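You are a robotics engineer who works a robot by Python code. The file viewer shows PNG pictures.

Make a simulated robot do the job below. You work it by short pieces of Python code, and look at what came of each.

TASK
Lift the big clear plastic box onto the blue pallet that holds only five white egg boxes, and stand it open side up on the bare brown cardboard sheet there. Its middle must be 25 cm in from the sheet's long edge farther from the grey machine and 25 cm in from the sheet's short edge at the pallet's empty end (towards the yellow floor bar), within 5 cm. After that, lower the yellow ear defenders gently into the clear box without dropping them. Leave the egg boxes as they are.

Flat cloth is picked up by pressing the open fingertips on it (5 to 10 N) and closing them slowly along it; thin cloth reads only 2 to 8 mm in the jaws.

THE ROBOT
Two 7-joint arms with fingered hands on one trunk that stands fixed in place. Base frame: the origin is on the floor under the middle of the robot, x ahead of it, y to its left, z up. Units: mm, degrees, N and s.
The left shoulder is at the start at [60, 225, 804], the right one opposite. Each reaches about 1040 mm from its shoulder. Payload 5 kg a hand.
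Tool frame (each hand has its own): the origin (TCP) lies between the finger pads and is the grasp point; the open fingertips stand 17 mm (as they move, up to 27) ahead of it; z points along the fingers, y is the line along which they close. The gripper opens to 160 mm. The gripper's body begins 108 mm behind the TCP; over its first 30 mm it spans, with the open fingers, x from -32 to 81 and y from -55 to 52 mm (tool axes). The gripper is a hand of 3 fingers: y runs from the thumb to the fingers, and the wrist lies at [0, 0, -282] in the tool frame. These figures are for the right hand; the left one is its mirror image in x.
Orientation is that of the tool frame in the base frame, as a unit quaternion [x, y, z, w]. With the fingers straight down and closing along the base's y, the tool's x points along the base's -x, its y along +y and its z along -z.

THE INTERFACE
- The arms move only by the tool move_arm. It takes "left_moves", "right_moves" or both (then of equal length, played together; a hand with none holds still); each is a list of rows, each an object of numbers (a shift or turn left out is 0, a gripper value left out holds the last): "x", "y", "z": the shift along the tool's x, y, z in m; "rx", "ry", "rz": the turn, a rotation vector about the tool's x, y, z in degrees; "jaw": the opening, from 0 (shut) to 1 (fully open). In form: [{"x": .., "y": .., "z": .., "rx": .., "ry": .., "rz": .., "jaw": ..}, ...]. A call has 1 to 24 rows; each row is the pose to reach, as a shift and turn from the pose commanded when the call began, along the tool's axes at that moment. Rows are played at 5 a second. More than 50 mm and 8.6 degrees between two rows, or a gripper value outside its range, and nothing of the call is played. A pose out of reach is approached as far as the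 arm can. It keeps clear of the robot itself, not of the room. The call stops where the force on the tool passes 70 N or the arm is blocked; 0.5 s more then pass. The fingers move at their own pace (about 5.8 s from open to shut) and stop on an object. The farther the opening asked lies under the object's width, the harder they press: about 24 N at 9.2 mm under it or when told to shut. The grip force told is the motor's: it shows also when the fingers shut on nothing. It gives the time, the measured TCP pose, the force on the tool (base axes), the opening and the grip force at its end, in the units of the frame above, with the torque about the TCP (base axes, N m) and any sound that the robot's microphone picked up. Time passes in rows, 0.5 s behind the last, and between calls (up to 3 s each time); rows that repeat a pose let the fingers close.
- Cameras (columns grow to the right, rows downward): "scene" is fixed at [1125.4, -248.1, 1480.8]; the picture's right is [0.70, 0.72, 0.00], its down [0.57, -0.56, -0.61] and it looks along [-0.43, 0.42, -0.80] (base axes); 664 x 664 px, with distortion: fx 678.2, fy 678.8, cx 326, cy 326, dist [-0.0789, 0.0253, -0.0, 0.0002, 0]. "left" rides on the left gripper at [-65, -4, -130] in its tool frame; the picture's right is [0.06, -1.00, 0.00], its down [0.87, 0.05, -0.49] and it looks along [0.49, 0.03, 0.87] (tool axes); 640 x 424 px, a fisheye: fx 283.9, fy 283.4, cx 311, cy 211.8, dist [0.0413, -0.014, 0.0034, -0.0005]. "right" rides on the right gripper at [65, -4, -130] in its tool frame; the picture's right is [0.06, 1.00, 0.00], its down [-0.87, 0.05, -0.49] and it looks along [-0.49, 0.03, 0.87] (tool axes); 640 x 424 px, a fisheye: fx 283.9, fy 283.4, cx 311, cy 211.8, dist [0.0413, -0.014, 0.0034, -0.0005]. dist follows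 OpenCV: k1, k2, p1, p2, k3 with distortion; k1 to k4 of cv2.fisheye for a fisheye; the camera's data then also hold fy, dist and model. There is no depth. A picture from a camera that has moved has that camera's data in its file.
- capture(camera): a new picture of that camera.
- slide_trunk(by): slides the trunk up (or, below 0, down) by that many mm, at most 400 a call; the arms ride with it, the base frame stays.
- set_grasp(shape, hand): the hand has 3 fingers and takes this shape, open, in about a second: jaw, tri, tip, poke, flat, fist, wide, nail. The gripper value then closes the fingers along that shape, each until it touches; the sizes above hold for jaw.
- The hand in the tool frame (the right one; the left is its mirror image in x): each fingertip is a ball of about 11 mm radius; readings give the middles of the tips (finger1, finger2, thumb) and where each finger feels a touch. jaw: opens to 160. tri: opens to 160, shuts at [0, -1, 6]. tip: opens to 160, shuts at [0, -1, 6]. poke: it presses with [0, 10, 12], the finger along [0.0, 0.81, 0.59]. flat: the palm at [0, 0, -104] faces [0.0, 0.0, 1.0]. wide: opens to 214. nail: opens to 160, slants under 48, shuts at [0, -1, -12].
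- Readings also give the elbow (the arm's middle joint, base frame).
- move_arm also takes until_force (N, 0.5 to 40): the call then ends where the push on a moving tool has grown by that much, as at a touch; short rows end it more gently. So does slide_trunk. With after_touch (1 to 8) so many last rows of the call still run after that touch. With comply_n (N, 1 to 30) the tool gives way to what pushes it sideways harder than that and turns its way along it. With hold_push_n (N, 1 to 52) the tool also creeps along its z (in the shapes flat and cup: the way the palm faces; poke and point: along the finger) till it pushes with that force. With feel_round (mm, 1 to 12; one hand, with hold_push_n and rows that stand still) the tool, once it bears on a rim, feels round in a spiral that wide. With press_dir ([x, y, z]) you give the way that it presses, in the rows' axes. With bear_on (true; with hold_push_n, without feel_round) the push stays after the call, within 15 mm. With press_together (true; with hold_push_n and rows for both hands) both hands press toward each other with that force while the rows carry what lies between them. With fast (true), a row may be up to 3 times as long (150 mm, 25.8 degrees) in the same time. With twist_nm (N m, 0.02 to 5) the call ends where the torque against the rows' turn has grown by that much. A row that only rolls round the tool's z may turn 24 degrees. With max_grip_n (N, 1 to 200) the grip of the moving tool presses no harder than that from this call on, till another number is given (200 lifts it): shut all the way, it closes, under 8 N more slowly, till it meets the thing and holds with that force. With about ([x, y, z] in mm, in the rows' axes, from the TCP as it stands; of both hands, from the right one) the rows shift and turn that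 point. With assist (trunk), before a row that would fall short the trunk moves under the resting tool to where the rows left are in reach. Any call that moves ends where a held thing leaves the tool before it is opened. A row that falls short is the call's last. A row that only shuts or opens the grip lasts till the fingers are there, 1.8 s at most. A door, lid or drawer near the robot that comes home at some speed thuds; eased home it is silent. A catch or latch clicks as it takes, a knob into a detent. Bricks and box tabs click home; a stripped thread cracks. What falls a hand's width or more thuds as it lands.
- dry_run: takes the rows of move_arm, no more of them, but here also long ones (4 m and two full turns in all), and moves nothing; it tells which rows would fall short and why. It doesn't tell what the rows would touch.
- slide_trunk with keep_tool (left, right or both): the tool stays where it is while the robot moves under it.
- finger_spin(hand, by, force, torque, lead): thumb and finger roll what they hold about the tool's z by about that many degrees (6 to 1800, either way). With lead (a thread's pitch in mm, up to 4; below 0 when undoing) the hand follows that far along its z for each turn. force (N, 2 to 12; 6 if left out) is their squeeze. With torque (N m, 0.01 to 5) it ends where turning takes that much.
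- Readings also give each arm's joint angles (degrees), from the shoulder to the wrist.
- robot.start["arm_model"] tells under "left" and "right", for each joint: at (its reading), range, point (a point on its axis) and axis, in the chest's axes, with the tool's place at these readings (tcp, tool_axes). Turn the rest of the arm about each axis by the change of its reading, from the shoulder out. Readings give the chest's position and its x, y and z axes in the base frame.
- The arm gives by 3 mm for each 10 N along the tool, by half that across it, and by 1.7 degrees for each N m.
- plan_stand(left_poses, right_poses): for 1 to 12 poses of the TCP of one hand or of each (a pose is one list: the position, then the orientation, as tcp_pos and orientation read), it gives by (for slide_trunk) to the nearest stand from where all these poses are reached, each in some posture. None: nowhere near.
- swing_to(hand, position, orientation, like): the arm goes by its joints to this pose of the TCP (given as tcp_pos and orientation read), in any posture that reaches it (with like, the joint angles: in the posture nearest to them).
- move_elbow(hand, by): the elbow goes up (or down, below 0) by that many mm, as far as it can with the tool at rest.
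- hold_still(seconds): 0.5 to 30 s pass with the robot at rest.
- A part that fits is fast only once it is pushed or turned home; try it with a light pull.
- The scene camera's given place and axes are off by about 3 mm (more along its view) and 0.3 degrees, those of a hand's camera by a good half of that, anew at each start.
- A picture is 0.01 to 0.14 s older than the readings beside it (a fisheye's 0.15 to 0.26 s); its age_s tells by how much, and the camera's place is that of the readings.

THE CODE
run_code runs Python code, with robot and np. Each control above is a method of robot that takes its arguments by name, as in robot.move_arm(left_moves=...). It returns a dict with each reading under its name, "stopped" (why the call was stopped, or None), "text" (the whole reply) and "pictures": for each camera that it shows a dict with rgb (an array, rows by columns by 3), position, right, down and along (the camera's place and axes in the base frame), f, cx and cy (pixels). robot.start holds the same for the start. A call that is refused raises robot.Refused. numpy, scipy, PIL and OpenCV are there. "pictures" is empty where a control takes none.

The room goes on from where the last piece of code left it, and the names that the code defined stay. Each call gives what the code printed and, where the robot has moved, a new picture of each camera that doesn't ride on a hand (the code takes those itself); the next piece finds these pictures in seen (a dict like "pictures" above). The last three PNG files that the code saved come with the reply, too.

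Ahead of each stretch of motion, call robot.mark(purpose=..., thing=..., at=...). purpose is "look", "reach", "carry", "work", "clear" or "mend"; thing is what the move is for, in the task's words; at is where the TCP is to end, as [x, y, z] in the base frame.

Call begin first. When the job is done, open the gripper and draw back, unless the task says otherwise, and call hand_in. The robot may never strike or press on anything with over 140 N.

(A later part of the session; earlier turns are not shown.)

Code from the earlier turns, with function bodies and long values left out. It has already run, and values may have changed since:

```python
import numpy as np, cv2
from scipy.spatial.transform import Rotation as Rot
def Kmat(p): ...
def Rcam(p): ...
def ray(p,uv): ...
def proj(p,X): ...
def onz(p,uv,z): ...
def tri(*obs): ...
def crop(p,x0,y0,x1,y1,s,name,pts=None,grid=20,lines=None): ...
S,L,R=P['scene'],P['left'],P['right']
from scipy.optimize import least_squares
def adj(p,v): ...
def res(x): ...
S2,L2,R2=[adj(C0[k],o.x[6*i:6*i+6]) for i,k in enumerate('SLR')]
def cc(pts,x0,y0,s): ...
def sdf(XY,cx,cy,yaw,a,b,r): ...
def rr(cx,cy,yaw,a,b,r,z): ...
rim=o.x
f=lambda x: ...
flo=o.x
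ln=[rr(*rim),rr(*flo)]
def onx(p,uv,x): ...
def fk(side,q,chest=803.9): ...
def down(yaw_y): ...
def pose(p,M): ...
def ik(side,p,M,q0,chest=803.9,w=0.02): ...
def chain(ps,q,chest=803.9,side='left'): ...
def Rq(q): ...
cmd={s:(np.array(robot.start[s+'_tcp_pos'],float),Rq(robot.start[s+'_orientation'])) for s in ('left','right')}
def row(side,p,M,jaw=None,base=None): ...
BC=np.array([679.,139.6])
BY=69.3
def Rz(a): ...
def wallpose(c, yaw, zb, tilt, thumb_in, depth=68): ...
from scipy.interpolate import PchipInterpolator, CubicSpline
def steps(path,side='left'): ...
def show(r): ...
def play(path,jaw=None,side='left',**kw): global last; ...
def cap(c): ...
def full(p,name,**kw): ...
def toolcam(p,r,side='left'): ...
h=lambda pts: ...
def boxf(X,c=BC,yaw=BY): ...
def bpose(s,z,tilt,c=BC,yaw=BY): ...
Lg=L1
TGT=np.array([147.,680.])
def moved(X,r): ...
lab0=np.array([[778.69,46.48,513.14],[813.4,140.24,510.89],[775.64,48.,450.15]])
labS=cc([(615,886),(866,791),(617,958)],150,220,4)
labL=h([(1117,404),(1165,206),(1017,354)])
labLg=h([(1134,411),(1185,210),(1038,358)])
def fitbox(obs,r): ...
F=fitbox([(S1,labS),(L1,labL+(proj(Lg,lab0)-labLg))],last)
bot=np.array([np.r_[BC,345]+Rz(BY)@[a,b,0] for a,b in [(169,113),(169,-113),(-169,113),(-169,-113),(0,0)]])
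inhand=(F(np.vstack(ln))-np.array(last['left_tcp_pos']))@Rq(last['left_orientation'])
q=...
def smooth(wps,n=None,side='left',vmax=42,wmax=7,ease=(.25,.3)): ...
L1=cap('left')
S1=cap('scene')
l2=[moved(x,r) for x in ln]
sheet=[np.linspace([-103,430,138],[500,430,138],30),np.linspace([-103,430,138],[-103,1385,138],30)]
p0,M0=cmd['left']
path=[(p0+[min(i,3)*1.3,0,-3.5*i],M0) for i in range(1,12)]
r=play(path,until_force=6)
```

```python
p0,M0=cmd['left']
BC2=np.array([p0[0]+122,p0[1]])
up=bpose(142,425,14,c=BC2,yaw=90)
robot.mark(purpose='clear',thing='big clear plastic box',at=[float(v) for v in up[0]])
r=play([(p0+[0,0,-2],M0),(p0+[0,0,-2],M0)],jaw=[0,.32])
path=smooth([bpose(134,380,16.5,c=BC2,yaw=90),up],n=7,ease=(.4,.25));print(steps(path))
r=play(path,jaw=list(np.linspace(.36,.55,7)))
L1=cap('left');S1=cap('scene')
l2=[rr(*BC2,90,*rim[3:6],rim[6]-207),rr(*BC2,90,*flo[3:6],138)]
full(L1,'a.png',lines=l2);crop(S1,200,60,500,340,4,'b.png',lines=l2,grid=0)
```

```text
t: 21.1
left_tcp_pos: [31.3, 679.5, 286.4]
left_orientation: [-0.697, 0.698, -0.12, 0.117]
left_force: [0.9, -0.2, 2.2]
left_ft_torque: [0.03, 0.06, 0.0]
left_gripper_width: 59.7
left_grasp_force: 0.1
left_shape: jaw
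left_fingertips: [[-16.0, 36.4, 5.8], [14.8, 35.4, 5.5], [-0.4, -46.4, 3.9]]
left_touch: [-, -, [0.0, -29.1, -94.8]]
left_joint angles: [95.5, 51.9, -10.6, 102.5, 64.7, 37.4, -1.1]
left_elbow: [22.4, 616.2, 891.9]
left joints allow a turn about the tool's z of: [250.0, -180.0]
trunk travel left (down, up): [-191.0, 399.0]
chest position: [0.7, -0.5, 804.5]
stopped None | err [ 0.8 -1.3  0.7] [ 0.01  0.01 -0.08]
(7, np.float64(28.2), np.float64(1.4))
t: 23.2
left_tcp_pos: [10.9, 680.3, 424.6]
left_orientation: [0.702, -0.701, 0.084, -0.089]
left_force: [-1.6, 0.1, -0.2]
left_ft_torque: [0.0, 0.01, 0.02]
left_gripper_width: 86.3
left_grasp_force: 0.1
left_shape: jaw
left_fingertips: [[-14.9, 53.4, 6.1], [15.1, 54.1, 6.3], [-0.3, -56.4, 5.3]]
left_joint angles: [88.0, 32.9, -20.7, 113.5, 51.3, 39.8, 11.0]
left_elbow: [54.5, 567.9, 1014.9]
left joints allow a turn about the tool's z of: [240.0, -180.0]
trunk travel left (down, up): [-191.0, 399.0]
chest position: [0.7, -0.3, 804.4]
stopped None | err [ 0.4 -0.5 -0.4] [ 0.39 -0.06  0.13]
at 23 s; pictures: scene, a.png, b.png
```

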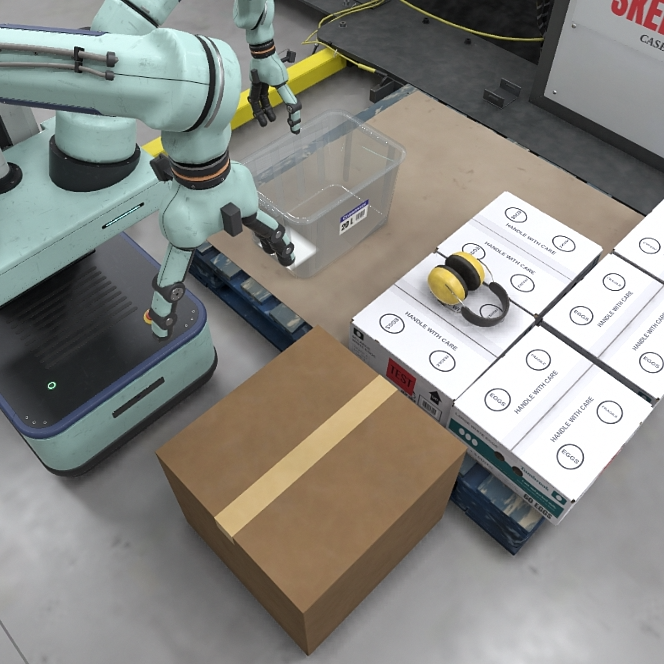

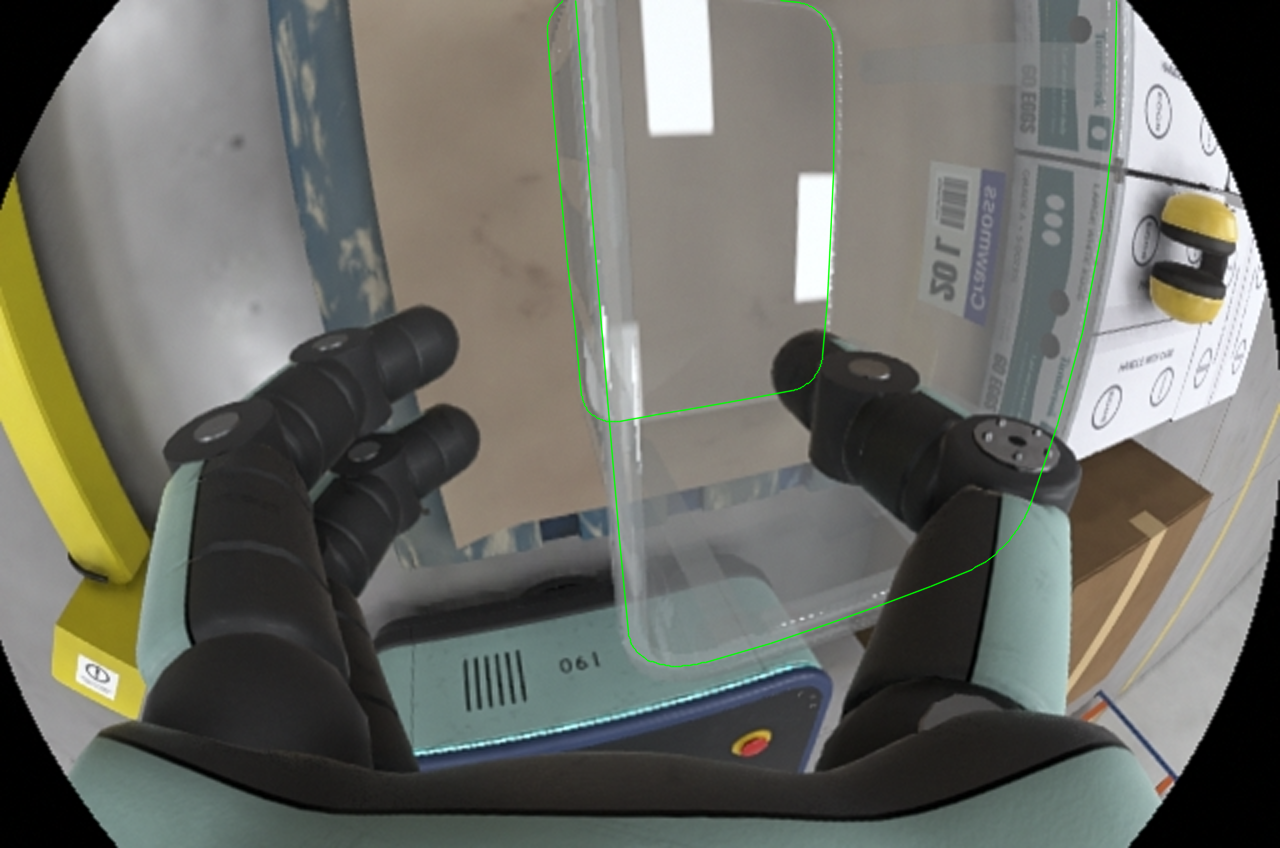

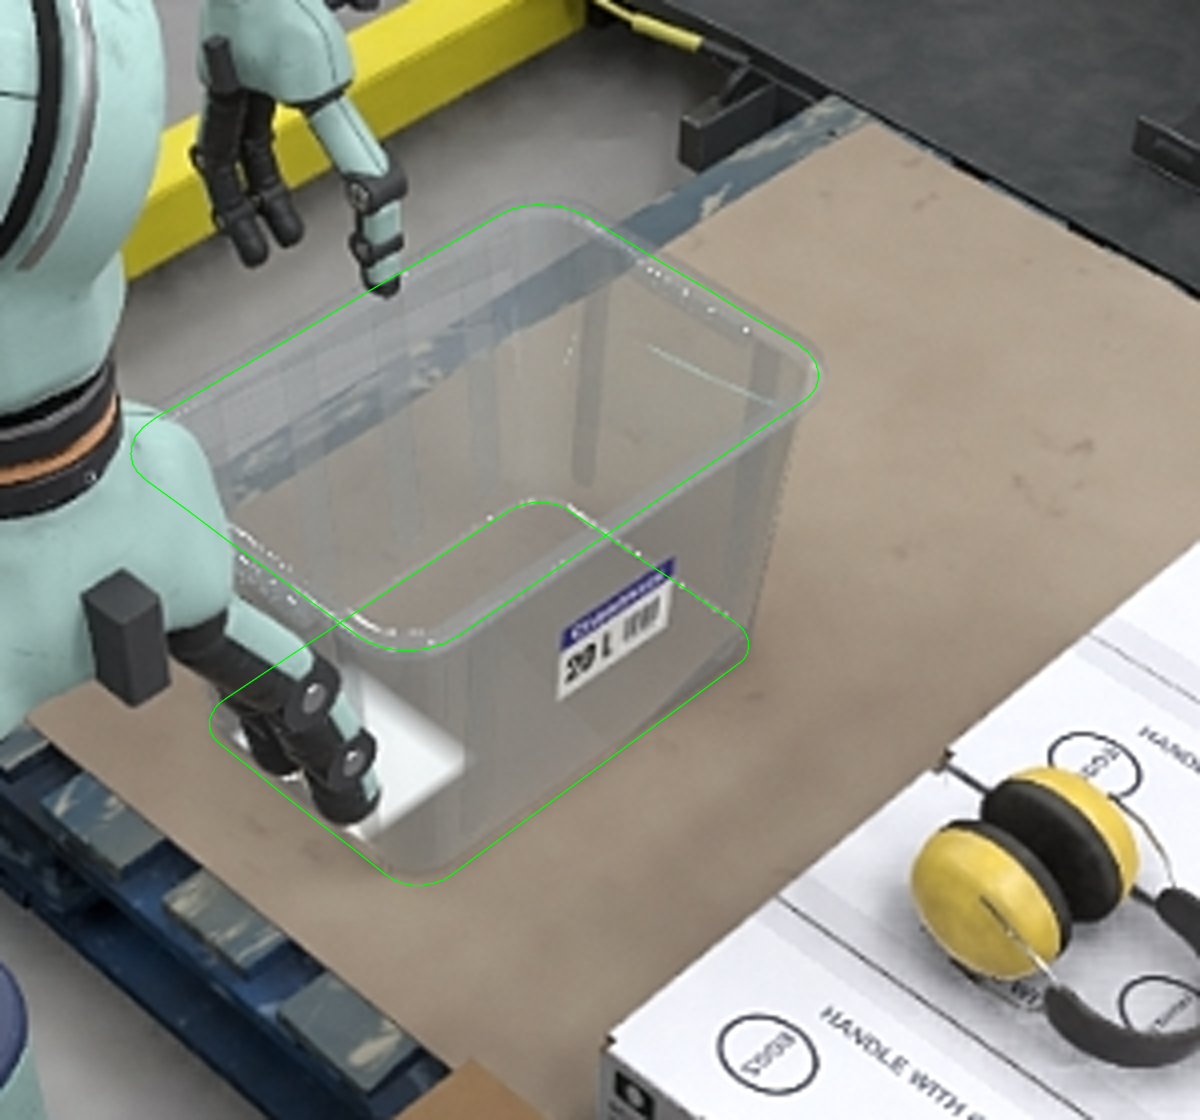

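```python
Lb=L1
print('sheet corner',tri((Lb,h([(457,548)])[0]),(L2,(351.5,261.5))),onz(Lb,h([(457,548),(352,20),(380,230),(800,463)]),139))
path=smooth([([130,681,455],bpose(0,0,10,yaw=74)[1]),([480,681,450],down(102)),([607,681,395],down(89))],n=19,ease=(.25,.3));print(steps(path))
print(robot.dry_run(left_moves=[row('left',*p) for p in path])['text'])
print([round(min((p+M@[x,y,8])[2] for x in (-15,15) for y in (-80,80))-11) for p,M in path])
robot.mark(purpose='reach',thing='yellow ear defenders',at=[607,681,298])
r=play(path,jaw=list(np.minimum(1,np.linspace(.57,1.12,19))))
L1=cap('left');S1=cap('scene');Le=L1
full(L1,'a.png',grid=40,pts=proj(L1,[[603,681,303]]))
```

```text
sheet corner (array([-87.3, 432.2, 166.3]), [array([ 0.1, -0.2]), array([0.1, 0.1])]) [[-92.59 409.72 139.  ]
 [-91.06 848.63 139.  ]
 [-91.98 697.93 139.  ]
 [252.39 427.25 139.  ]]
(19, np.float64(44.7), np.float64(7.5))
every row is in reach
left fingertips at the last pose, as now bent (base frame): [[622.0, 733.0, 389.0], [592.0, 734.0, 389.0], [605.0, 623.0, 390.0]]
[390, 396, 406, 417, 423, 424, 426, 427, 429, 430, 431, 432, 431, 426, 412, 398, 386, 379, 376]
t: 27.5
left_tcp_pos: [605.9, 680.5, 395.7]
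left_orientation: [0.007, 1.0, 0.002, 0.001]
left_force: [0.1, -0.2, -0.3]
left_ft_torque: [-0.03, -0.02, 0.0]
left_gripper_width: 158.8
left_grasp_force: 0.0
left_shape: jaw
left_fingertips: [[-14.5, 89.9, 7.5], [15.6, 89.8, 6.6], [-0.3, -92.2, 4.2]]
left_joint angles: [29.8, 66.9, -29.3, 48.5, -3.5, 63.9, 26.0]
left_elbow: [385.0, 463.7, 847.8]
left joints allow a turn about the tool's z of: [220.0, -170.0]
trunk travel left (down, up): [-191.0, 399.0]
chest position: [0.8, -0.5, 804.5]
stopped None | err [-1.1 -0.5  0.7] [ 0.23 -0.12  0.2 ]
at 28 s; pictures: scene, a.png
```

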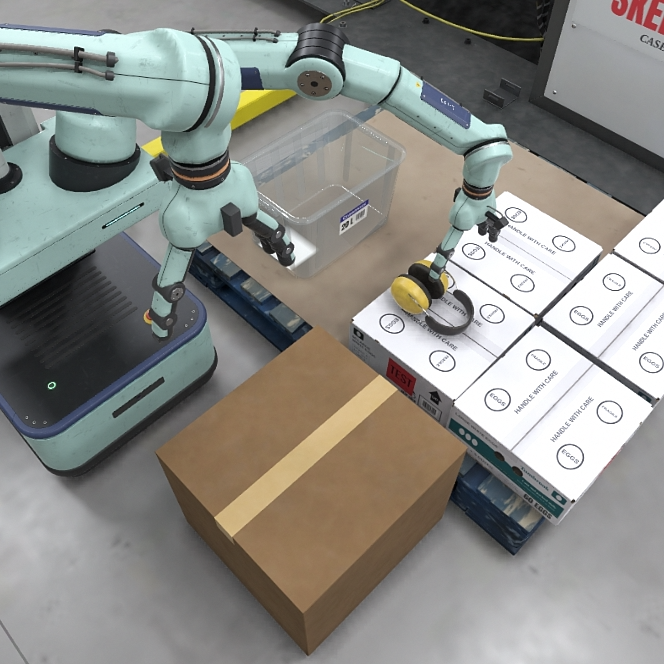

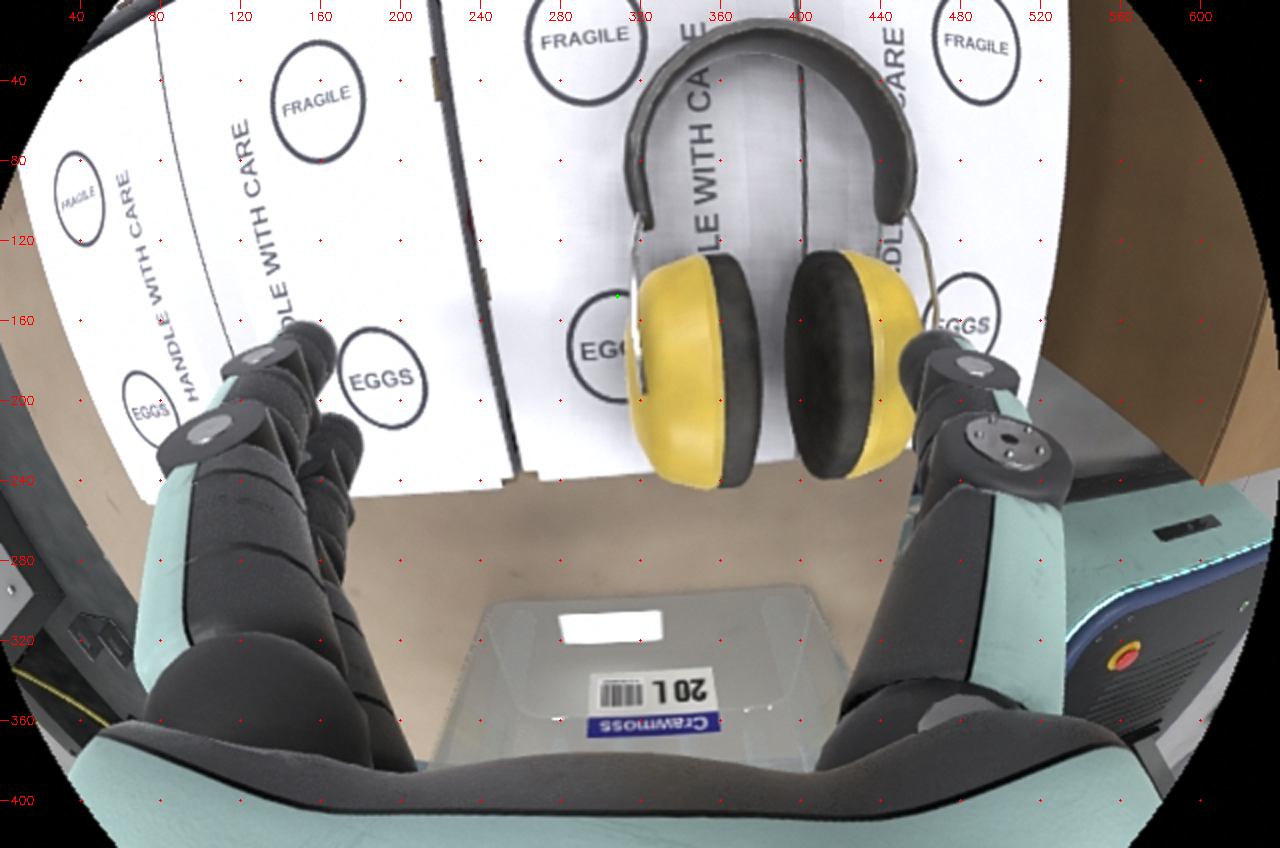

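```python
Le2=cap('left');Se=cap('scene');Re=cap('right')
print(np.abs(Le2['rgb'].astype(int)-Le['rgb']).mean())
egg=[[569.11,501.26,266.14],[557.54,992.79,265.81],[702.22,996.5,264.65],[705.65,813.19,265.3],[560.88,810.93,265.02],[713.81,504.26,265.5]]
crop(Se,360,230,520,380,7,'a.png',grid=10,pts=proj(Se,egg))
crop(Le2,270,0,530,260,4,'b.png',grid=20,pts=proj(Le2,egg))
crop(Re,460,50,580,170,9,'c.png',grid=10,pts=proj(Re,egg))
print(proj(Le2,egg))
```

```text
5.98686738404088
[[478.64 162.  ]
 [ 76.51 204.62]
 [ 40.96  99.32]
 [159.21  50.93]
 [191.19 188.1 ]
 [485.6   22.75]]
at 28 s; pictures: a.png, b.png, c.png
```

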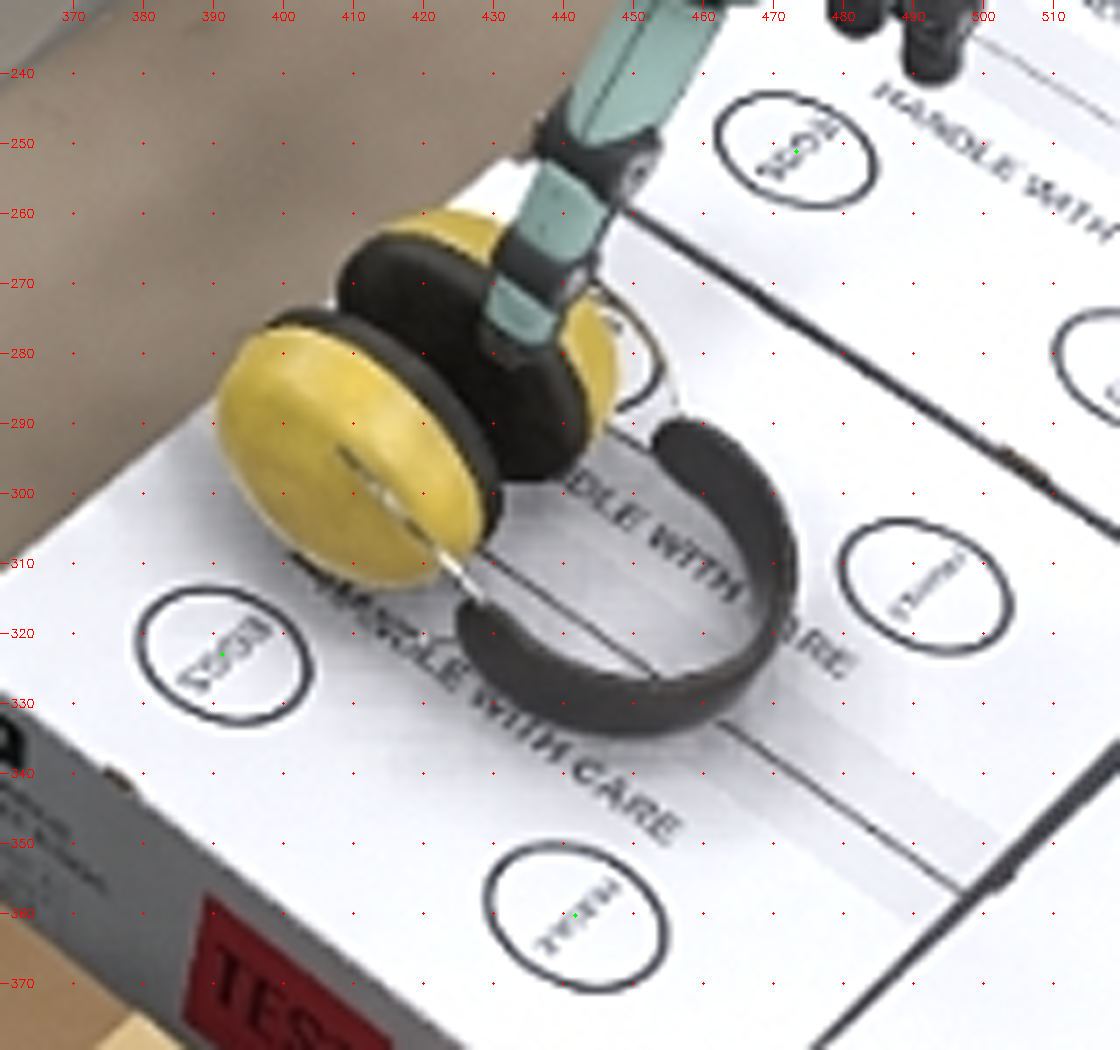

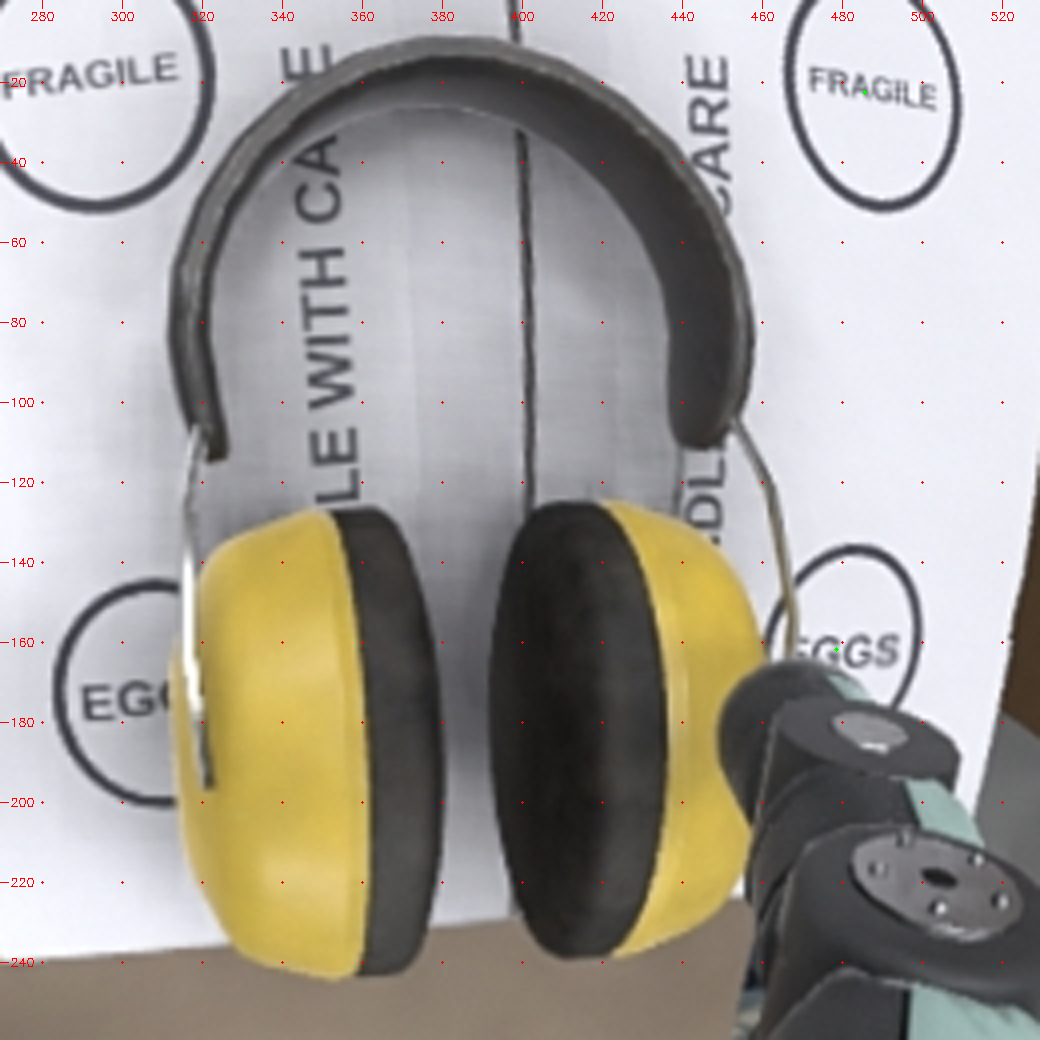

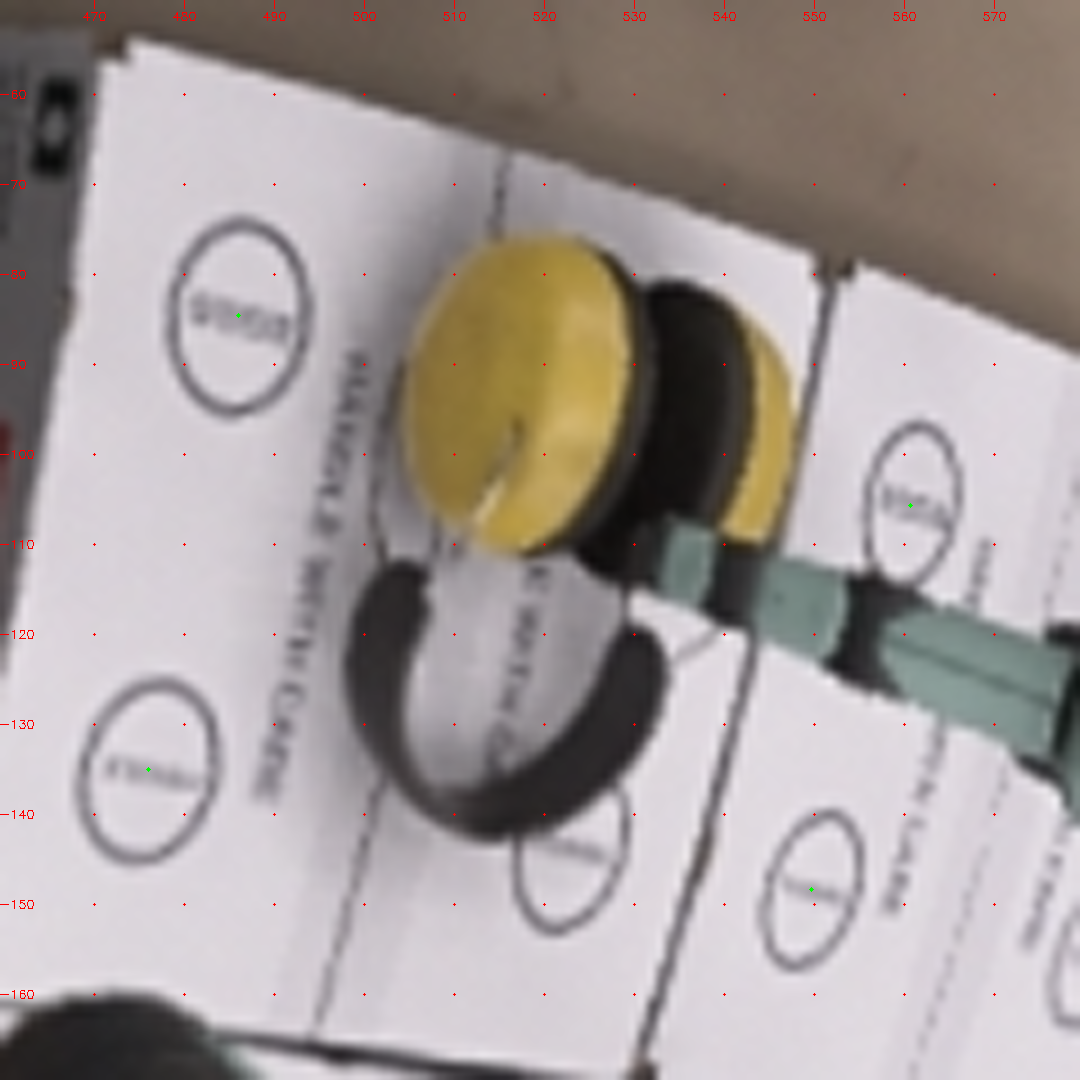

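```python
print('wire end near',tri((Se,(408,293.7)),(Re,(517,96.7))))
print('band near end top',tri((Se,(428,315.5)),(Le2,(453.5,104))),'far',tri((Se,(456.5,289.5)),(Le2,(319.5,106)),(Re,(533.5,123.5))))
print('wire end far',onz(Le2,(321.5,196),333))
# cup model: elliptical sections along the cup axis, fitted by silhouette support points
def cup_pts(x,sgn):
    cx,cy,cz,yaw,a,b,yi,yo=x
    prof=[(yi,.86),(yi+4,.97),(yi+9,1),(yi+18,1),(yo-22,.93),(yo-12,.84),(yo-6,.7),(yo-2,.45),(yo,.1)]
    t=np.linspace(0,2*np.pi,90)
    X=np.vstack([np.c_[a*k*np.cos(t),np.full_like(t,sgn*y),b*k*np.sin(t)] for y,k in prof])
    return X@Rz(yaw).T+[cx,cy,cz]
obs=[(Le2,1,0,'min',312),(Le2,1,0,'max',380.8),(Le2,1,1,'min',126),(Le2,1,1,'max',244.3),
(Le2,-1,0,'min',391.7),(Le2,-1,1,'min',124.5),(Le2,-1,1,'max',239.3),
(Se,-1,0,'min',390.3),(Se,-1,0,'max',431.3),(Se,-1,1,'min',273.5),(Se,-1,1,'max',314),(Se,1,0,'min',407.5),(Se,1,0,'max',448),(Se,1,1,'min',259.3),(Se,1,1,'max',298.5),
(Re,-1,0,'min',504.3),(Re,-1,1,'min',75.3),(Re,-1,1,'max',111.3),(Re,1,0,'max',548),(Re,1,1,'min',80.7)]
f=lambda x:np.array([getattr(np,m)(proj(p,cup_pts(x,s))[:,i])-v for p,s,i,m,v in obs])
o=least_squares(f,[565,615,307,0,50,40,8,65],diff_step=None,x_scale=1,jac='3-point');ear=o.x;print(ear,o.fun)
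print('band',onz(Le2,[(383,8.5),(311.5,80),(458,85)],312))
crop(Le2,270,0,530,260,4,'b.png',grid=0,lines=[cup_pts(ear,1),cup_pts(ear,-1)])
crop(Se,360,230,520,380,7,'a.png',grid=0,lines=[cup_pts(ear,1),cup_pts(ear,-1)])
```

```text
wire end near (array([580.7, 535.1, 358.1]), [array([ 1. , -2.2]), array([-2. , -0.2])])
band near end top (array([631.4, 554.4, 299.2]), [array([1.5, 1. ]), array([1.2, 4.6])]) far (array([633.6, 664.5, 304.8]), [array([ 5.3, -0.8]), array([6.9, 3.6]), array([-1.1, -2.2])])
wire end far [573.   673.28 333.  ]
[562.38 613.   298.2    0.18  52.94  44.45  14.57  66.65] [ 1.4   0.37  1.41 -0.59  0.58  0.84 -0.7   2.21  3.88 -0.93 -0.34  3.73  5.28 -1.1  -0.08 -3.56 -3.88 -1.67 -1.52 -4.15]
band [[709.38 619.1  312.  ]
 [657.87 674.15 312.  ]
 [652.86 559.21 312.  ]]
at 28 s; pictures: b.png, a.png
```

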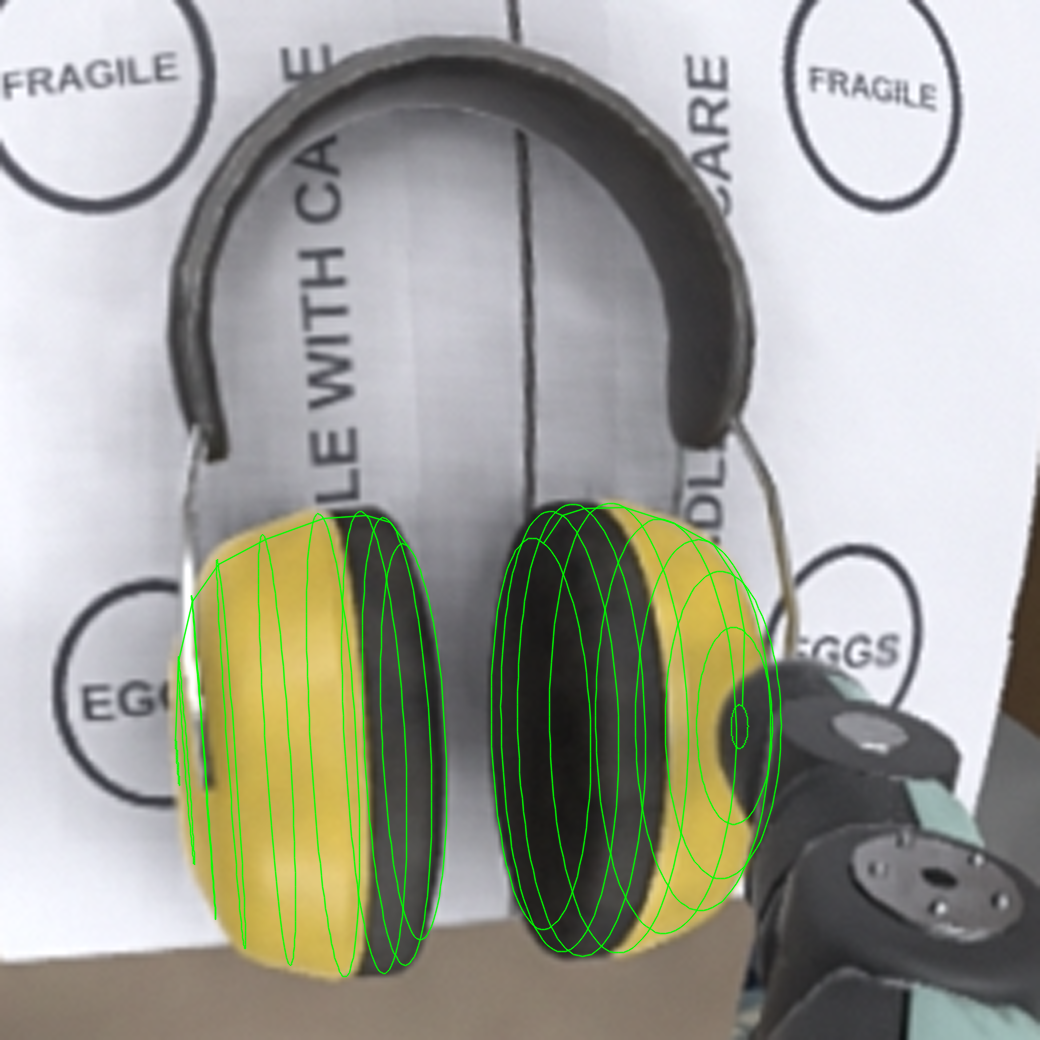

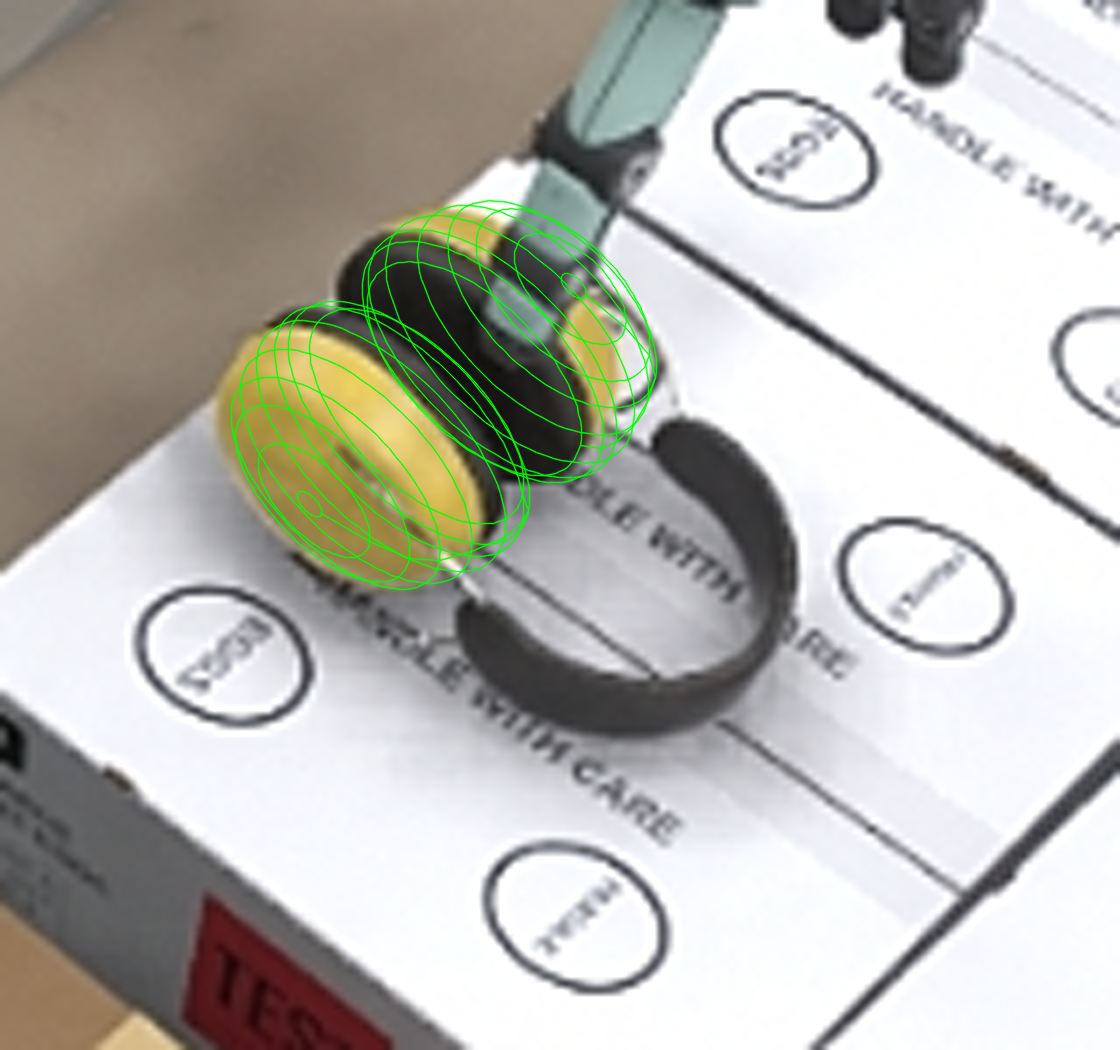

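```python
print(Le['age_s'],Le2['age_s'],Se['age_s'],Re['age_s'])
def yc(p,box):
    x0,y0,x1,y1=box;hsv=cv2.cvtColor(p['rgb'][y0:y1,x0:x1],cv2.COLOR_RGB2HSV);m=(hsv[...,0]>20)&(hsv[...,0]<32)&(hsv[...,1]>110)&(hsv[...,2]>90)
    v,u=np.nonzero(m);return round(u.mean()+x0,1),round(v.mean()+y0,1),m.sum()
bs=(330,220,520,380)
print(yc(S,bs),yc(S1,bs),yc(Se,bs),yc(cap('scene'),bs))
r=robot.hold_still(seconds=1.0);print(r['t'],r['left_force'])
Le2=cap('left');Se=cap('scene');Re=cap('right');print(yc(Se,bs))
crop(Se,330,230,520,400,6,'a.png',grid=10,pts=proj(Se,egg))
crop(Le2,280,0,580,300,4,'b.png',grid=20,pts=proj(Le2,egg))
crop(Re,450,40,570,160,9,'c.png',grid=10,pts=proj(Re,egg))
```

```text
0.235 0.235 0.091 0.181
(np.float64(450.5), np.float64(281.4), np.int64(1016)) (np.float64(411.8), np.float64(292.3), np.int64(944)) (np.float64(411.8), np.float64(292.2), np.int64(944)) (np.float64(411.8), np.float64(292.4), np.int64(941))
28.5 [-0.6, 0.0, 0.3]
(np.float64(411.9), np.float64(292.2), np.int64(943))
at 29 s; pictures: scene, a.png, b.png, c.png
```

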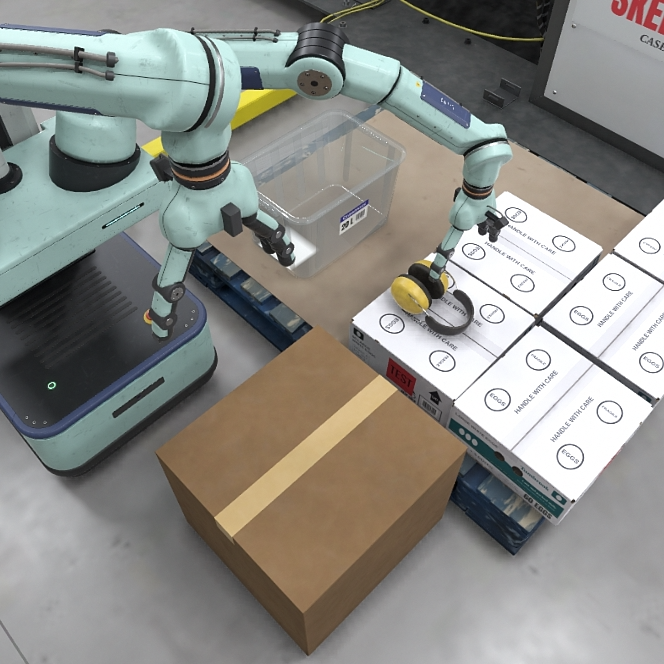

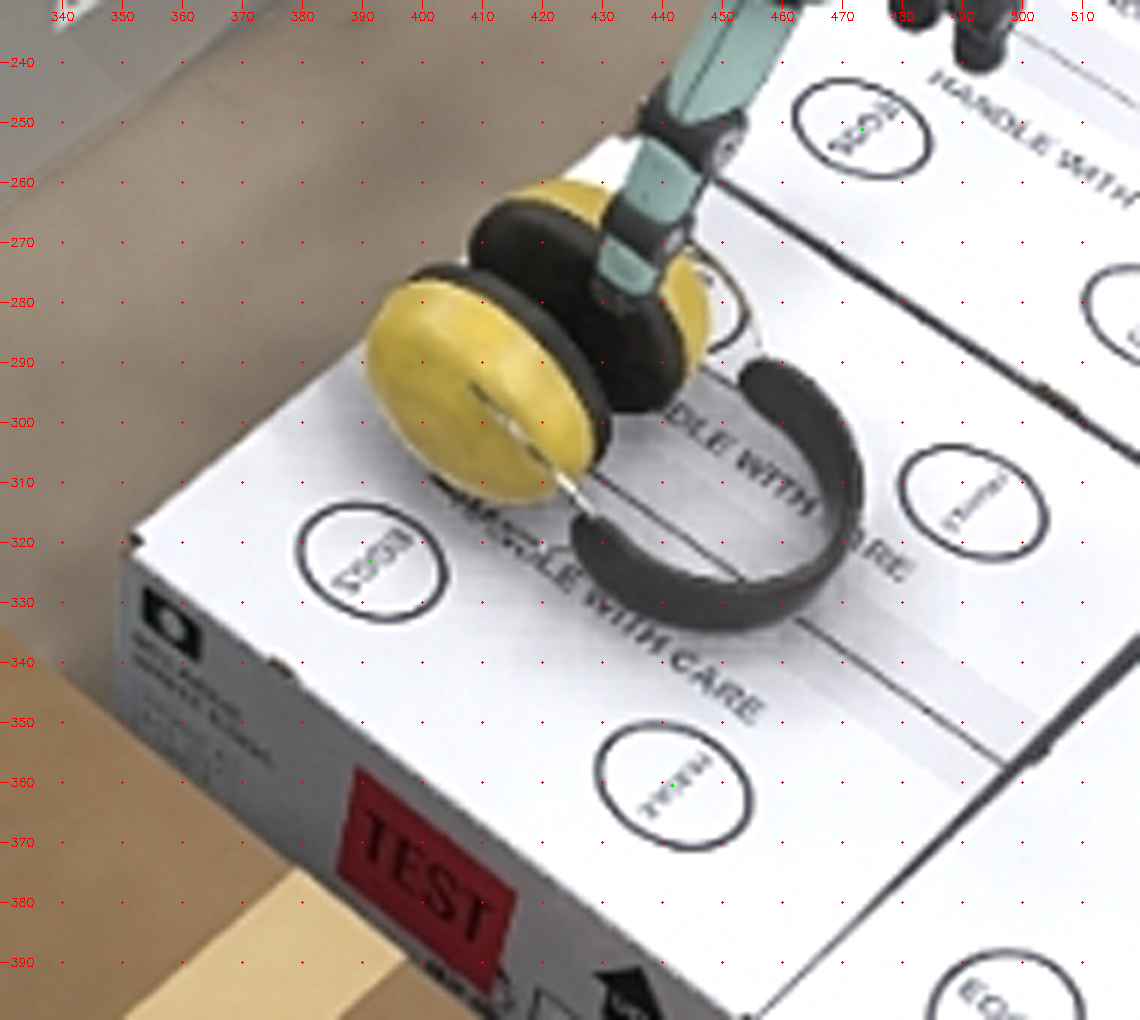

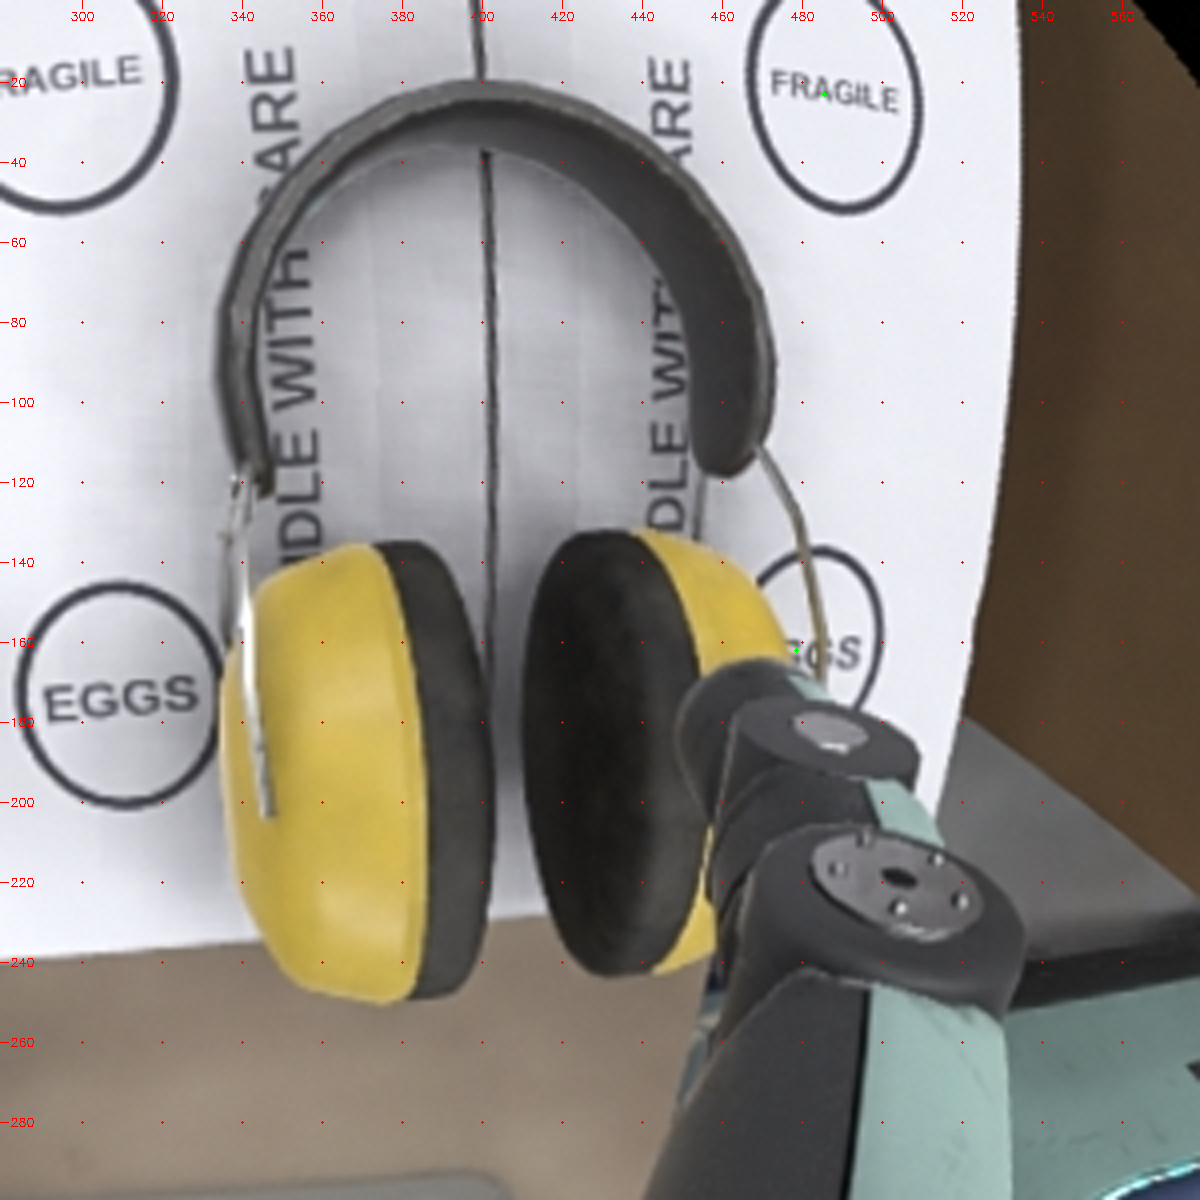

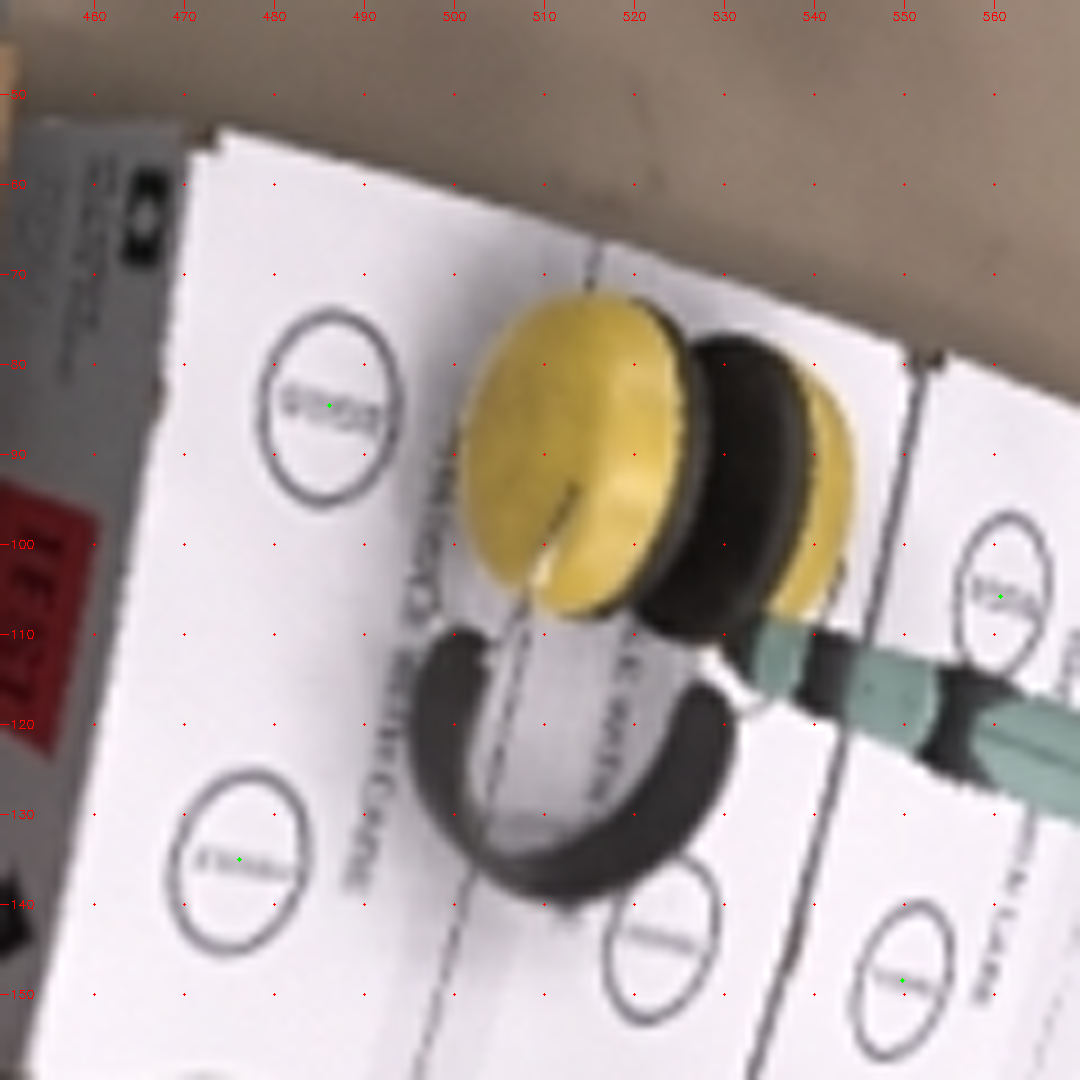

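```python
obs=[(Le2,1,0,'min',334),(Le2,1,0,'max',403),(Le2,1,1,'min',134.3),(Le2,1,1,'max',250.2),
(Le2,-1,0,'min',410),(Le2,-1,1,'min',131.5),(Le2,-1,1,'max',243.3),
(Se,-1,0,'min',390.3),(Se,-1,0,'max',431.3),(Se,-1,1,'min',273.5),(Se,-1,1,'max',314),(Se,1,0,'min',407.5),(Se,1,0,'max',448),(Se,1,1,'min',259.3),(Se,1,1,'max',298.5),
(Re,-1,0,'min',500.7),(Re,-1,1,'min',71.8),(Re,-1,1,'max',108.3),(Re,1,0,'max',544.6),(Re,1,1,'min',76.7)]
o=least_squares(f,[555,600,307,0.5,50,40,8,65],jac='3-point');ear=o.x;print(ear,o.fun)
print('wire end near',tri((Se,(408,293.7)),(Re,(513.3,93.3))))
print('band near end top',tri((Se,(428,315.5)),(Le2,(469,111.5))),'far',tri((Se,(456.5,289.5)),(Le2,(341.5,115.5))))
print('wire end far',onz(Le2,(347,203),335))
print('band',onz(Le2,[(402,19.5),(333,90),(473.3,92)],300))
crop(Le2,280,0,580,300,3,'b.png',grid=0,lines=[cup_pts(ear,1),cup_pts(ear,-1)])
crop(Se,360,230,520,380,6,'a.png',grid=0,lines=[cup_pts(ear,1),cup_pts(ear,-1)])
```

```text
[561.74 598.22 309.76   1.43  50.35  45.35  15.18  63.7 ] [ 0.37  0.04 -0.03 -0.33 -0.29 -0.32 -0.46 -0.31 -0.55 -0.41 -0.89  0.36  0.02 -0.65 -0.62 -0.87 -0.55  0.24  0.64 -0.56]
wire end near (array([573.5, 543. , 338.2]), [array([ 0. , -0.1]), array([-0.1, -0. ])])
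band near end top (array([631.7, 546.6, 310.4]), [array([-0.1, -0.1]), array([-0.1, -0.3])]) far (array([627.9, 653. , 306.2]), [array([0.3, 0.2]), array([0.3, 0.9])])
wire end far [566.59 654.15 335.  ]
band [[703.48 601.56 300.  ]
 [648.37 658.27 300.  ]
 [646.93 537.4  300.  ]]
at 29 s; pictures: b.png, a.png
```

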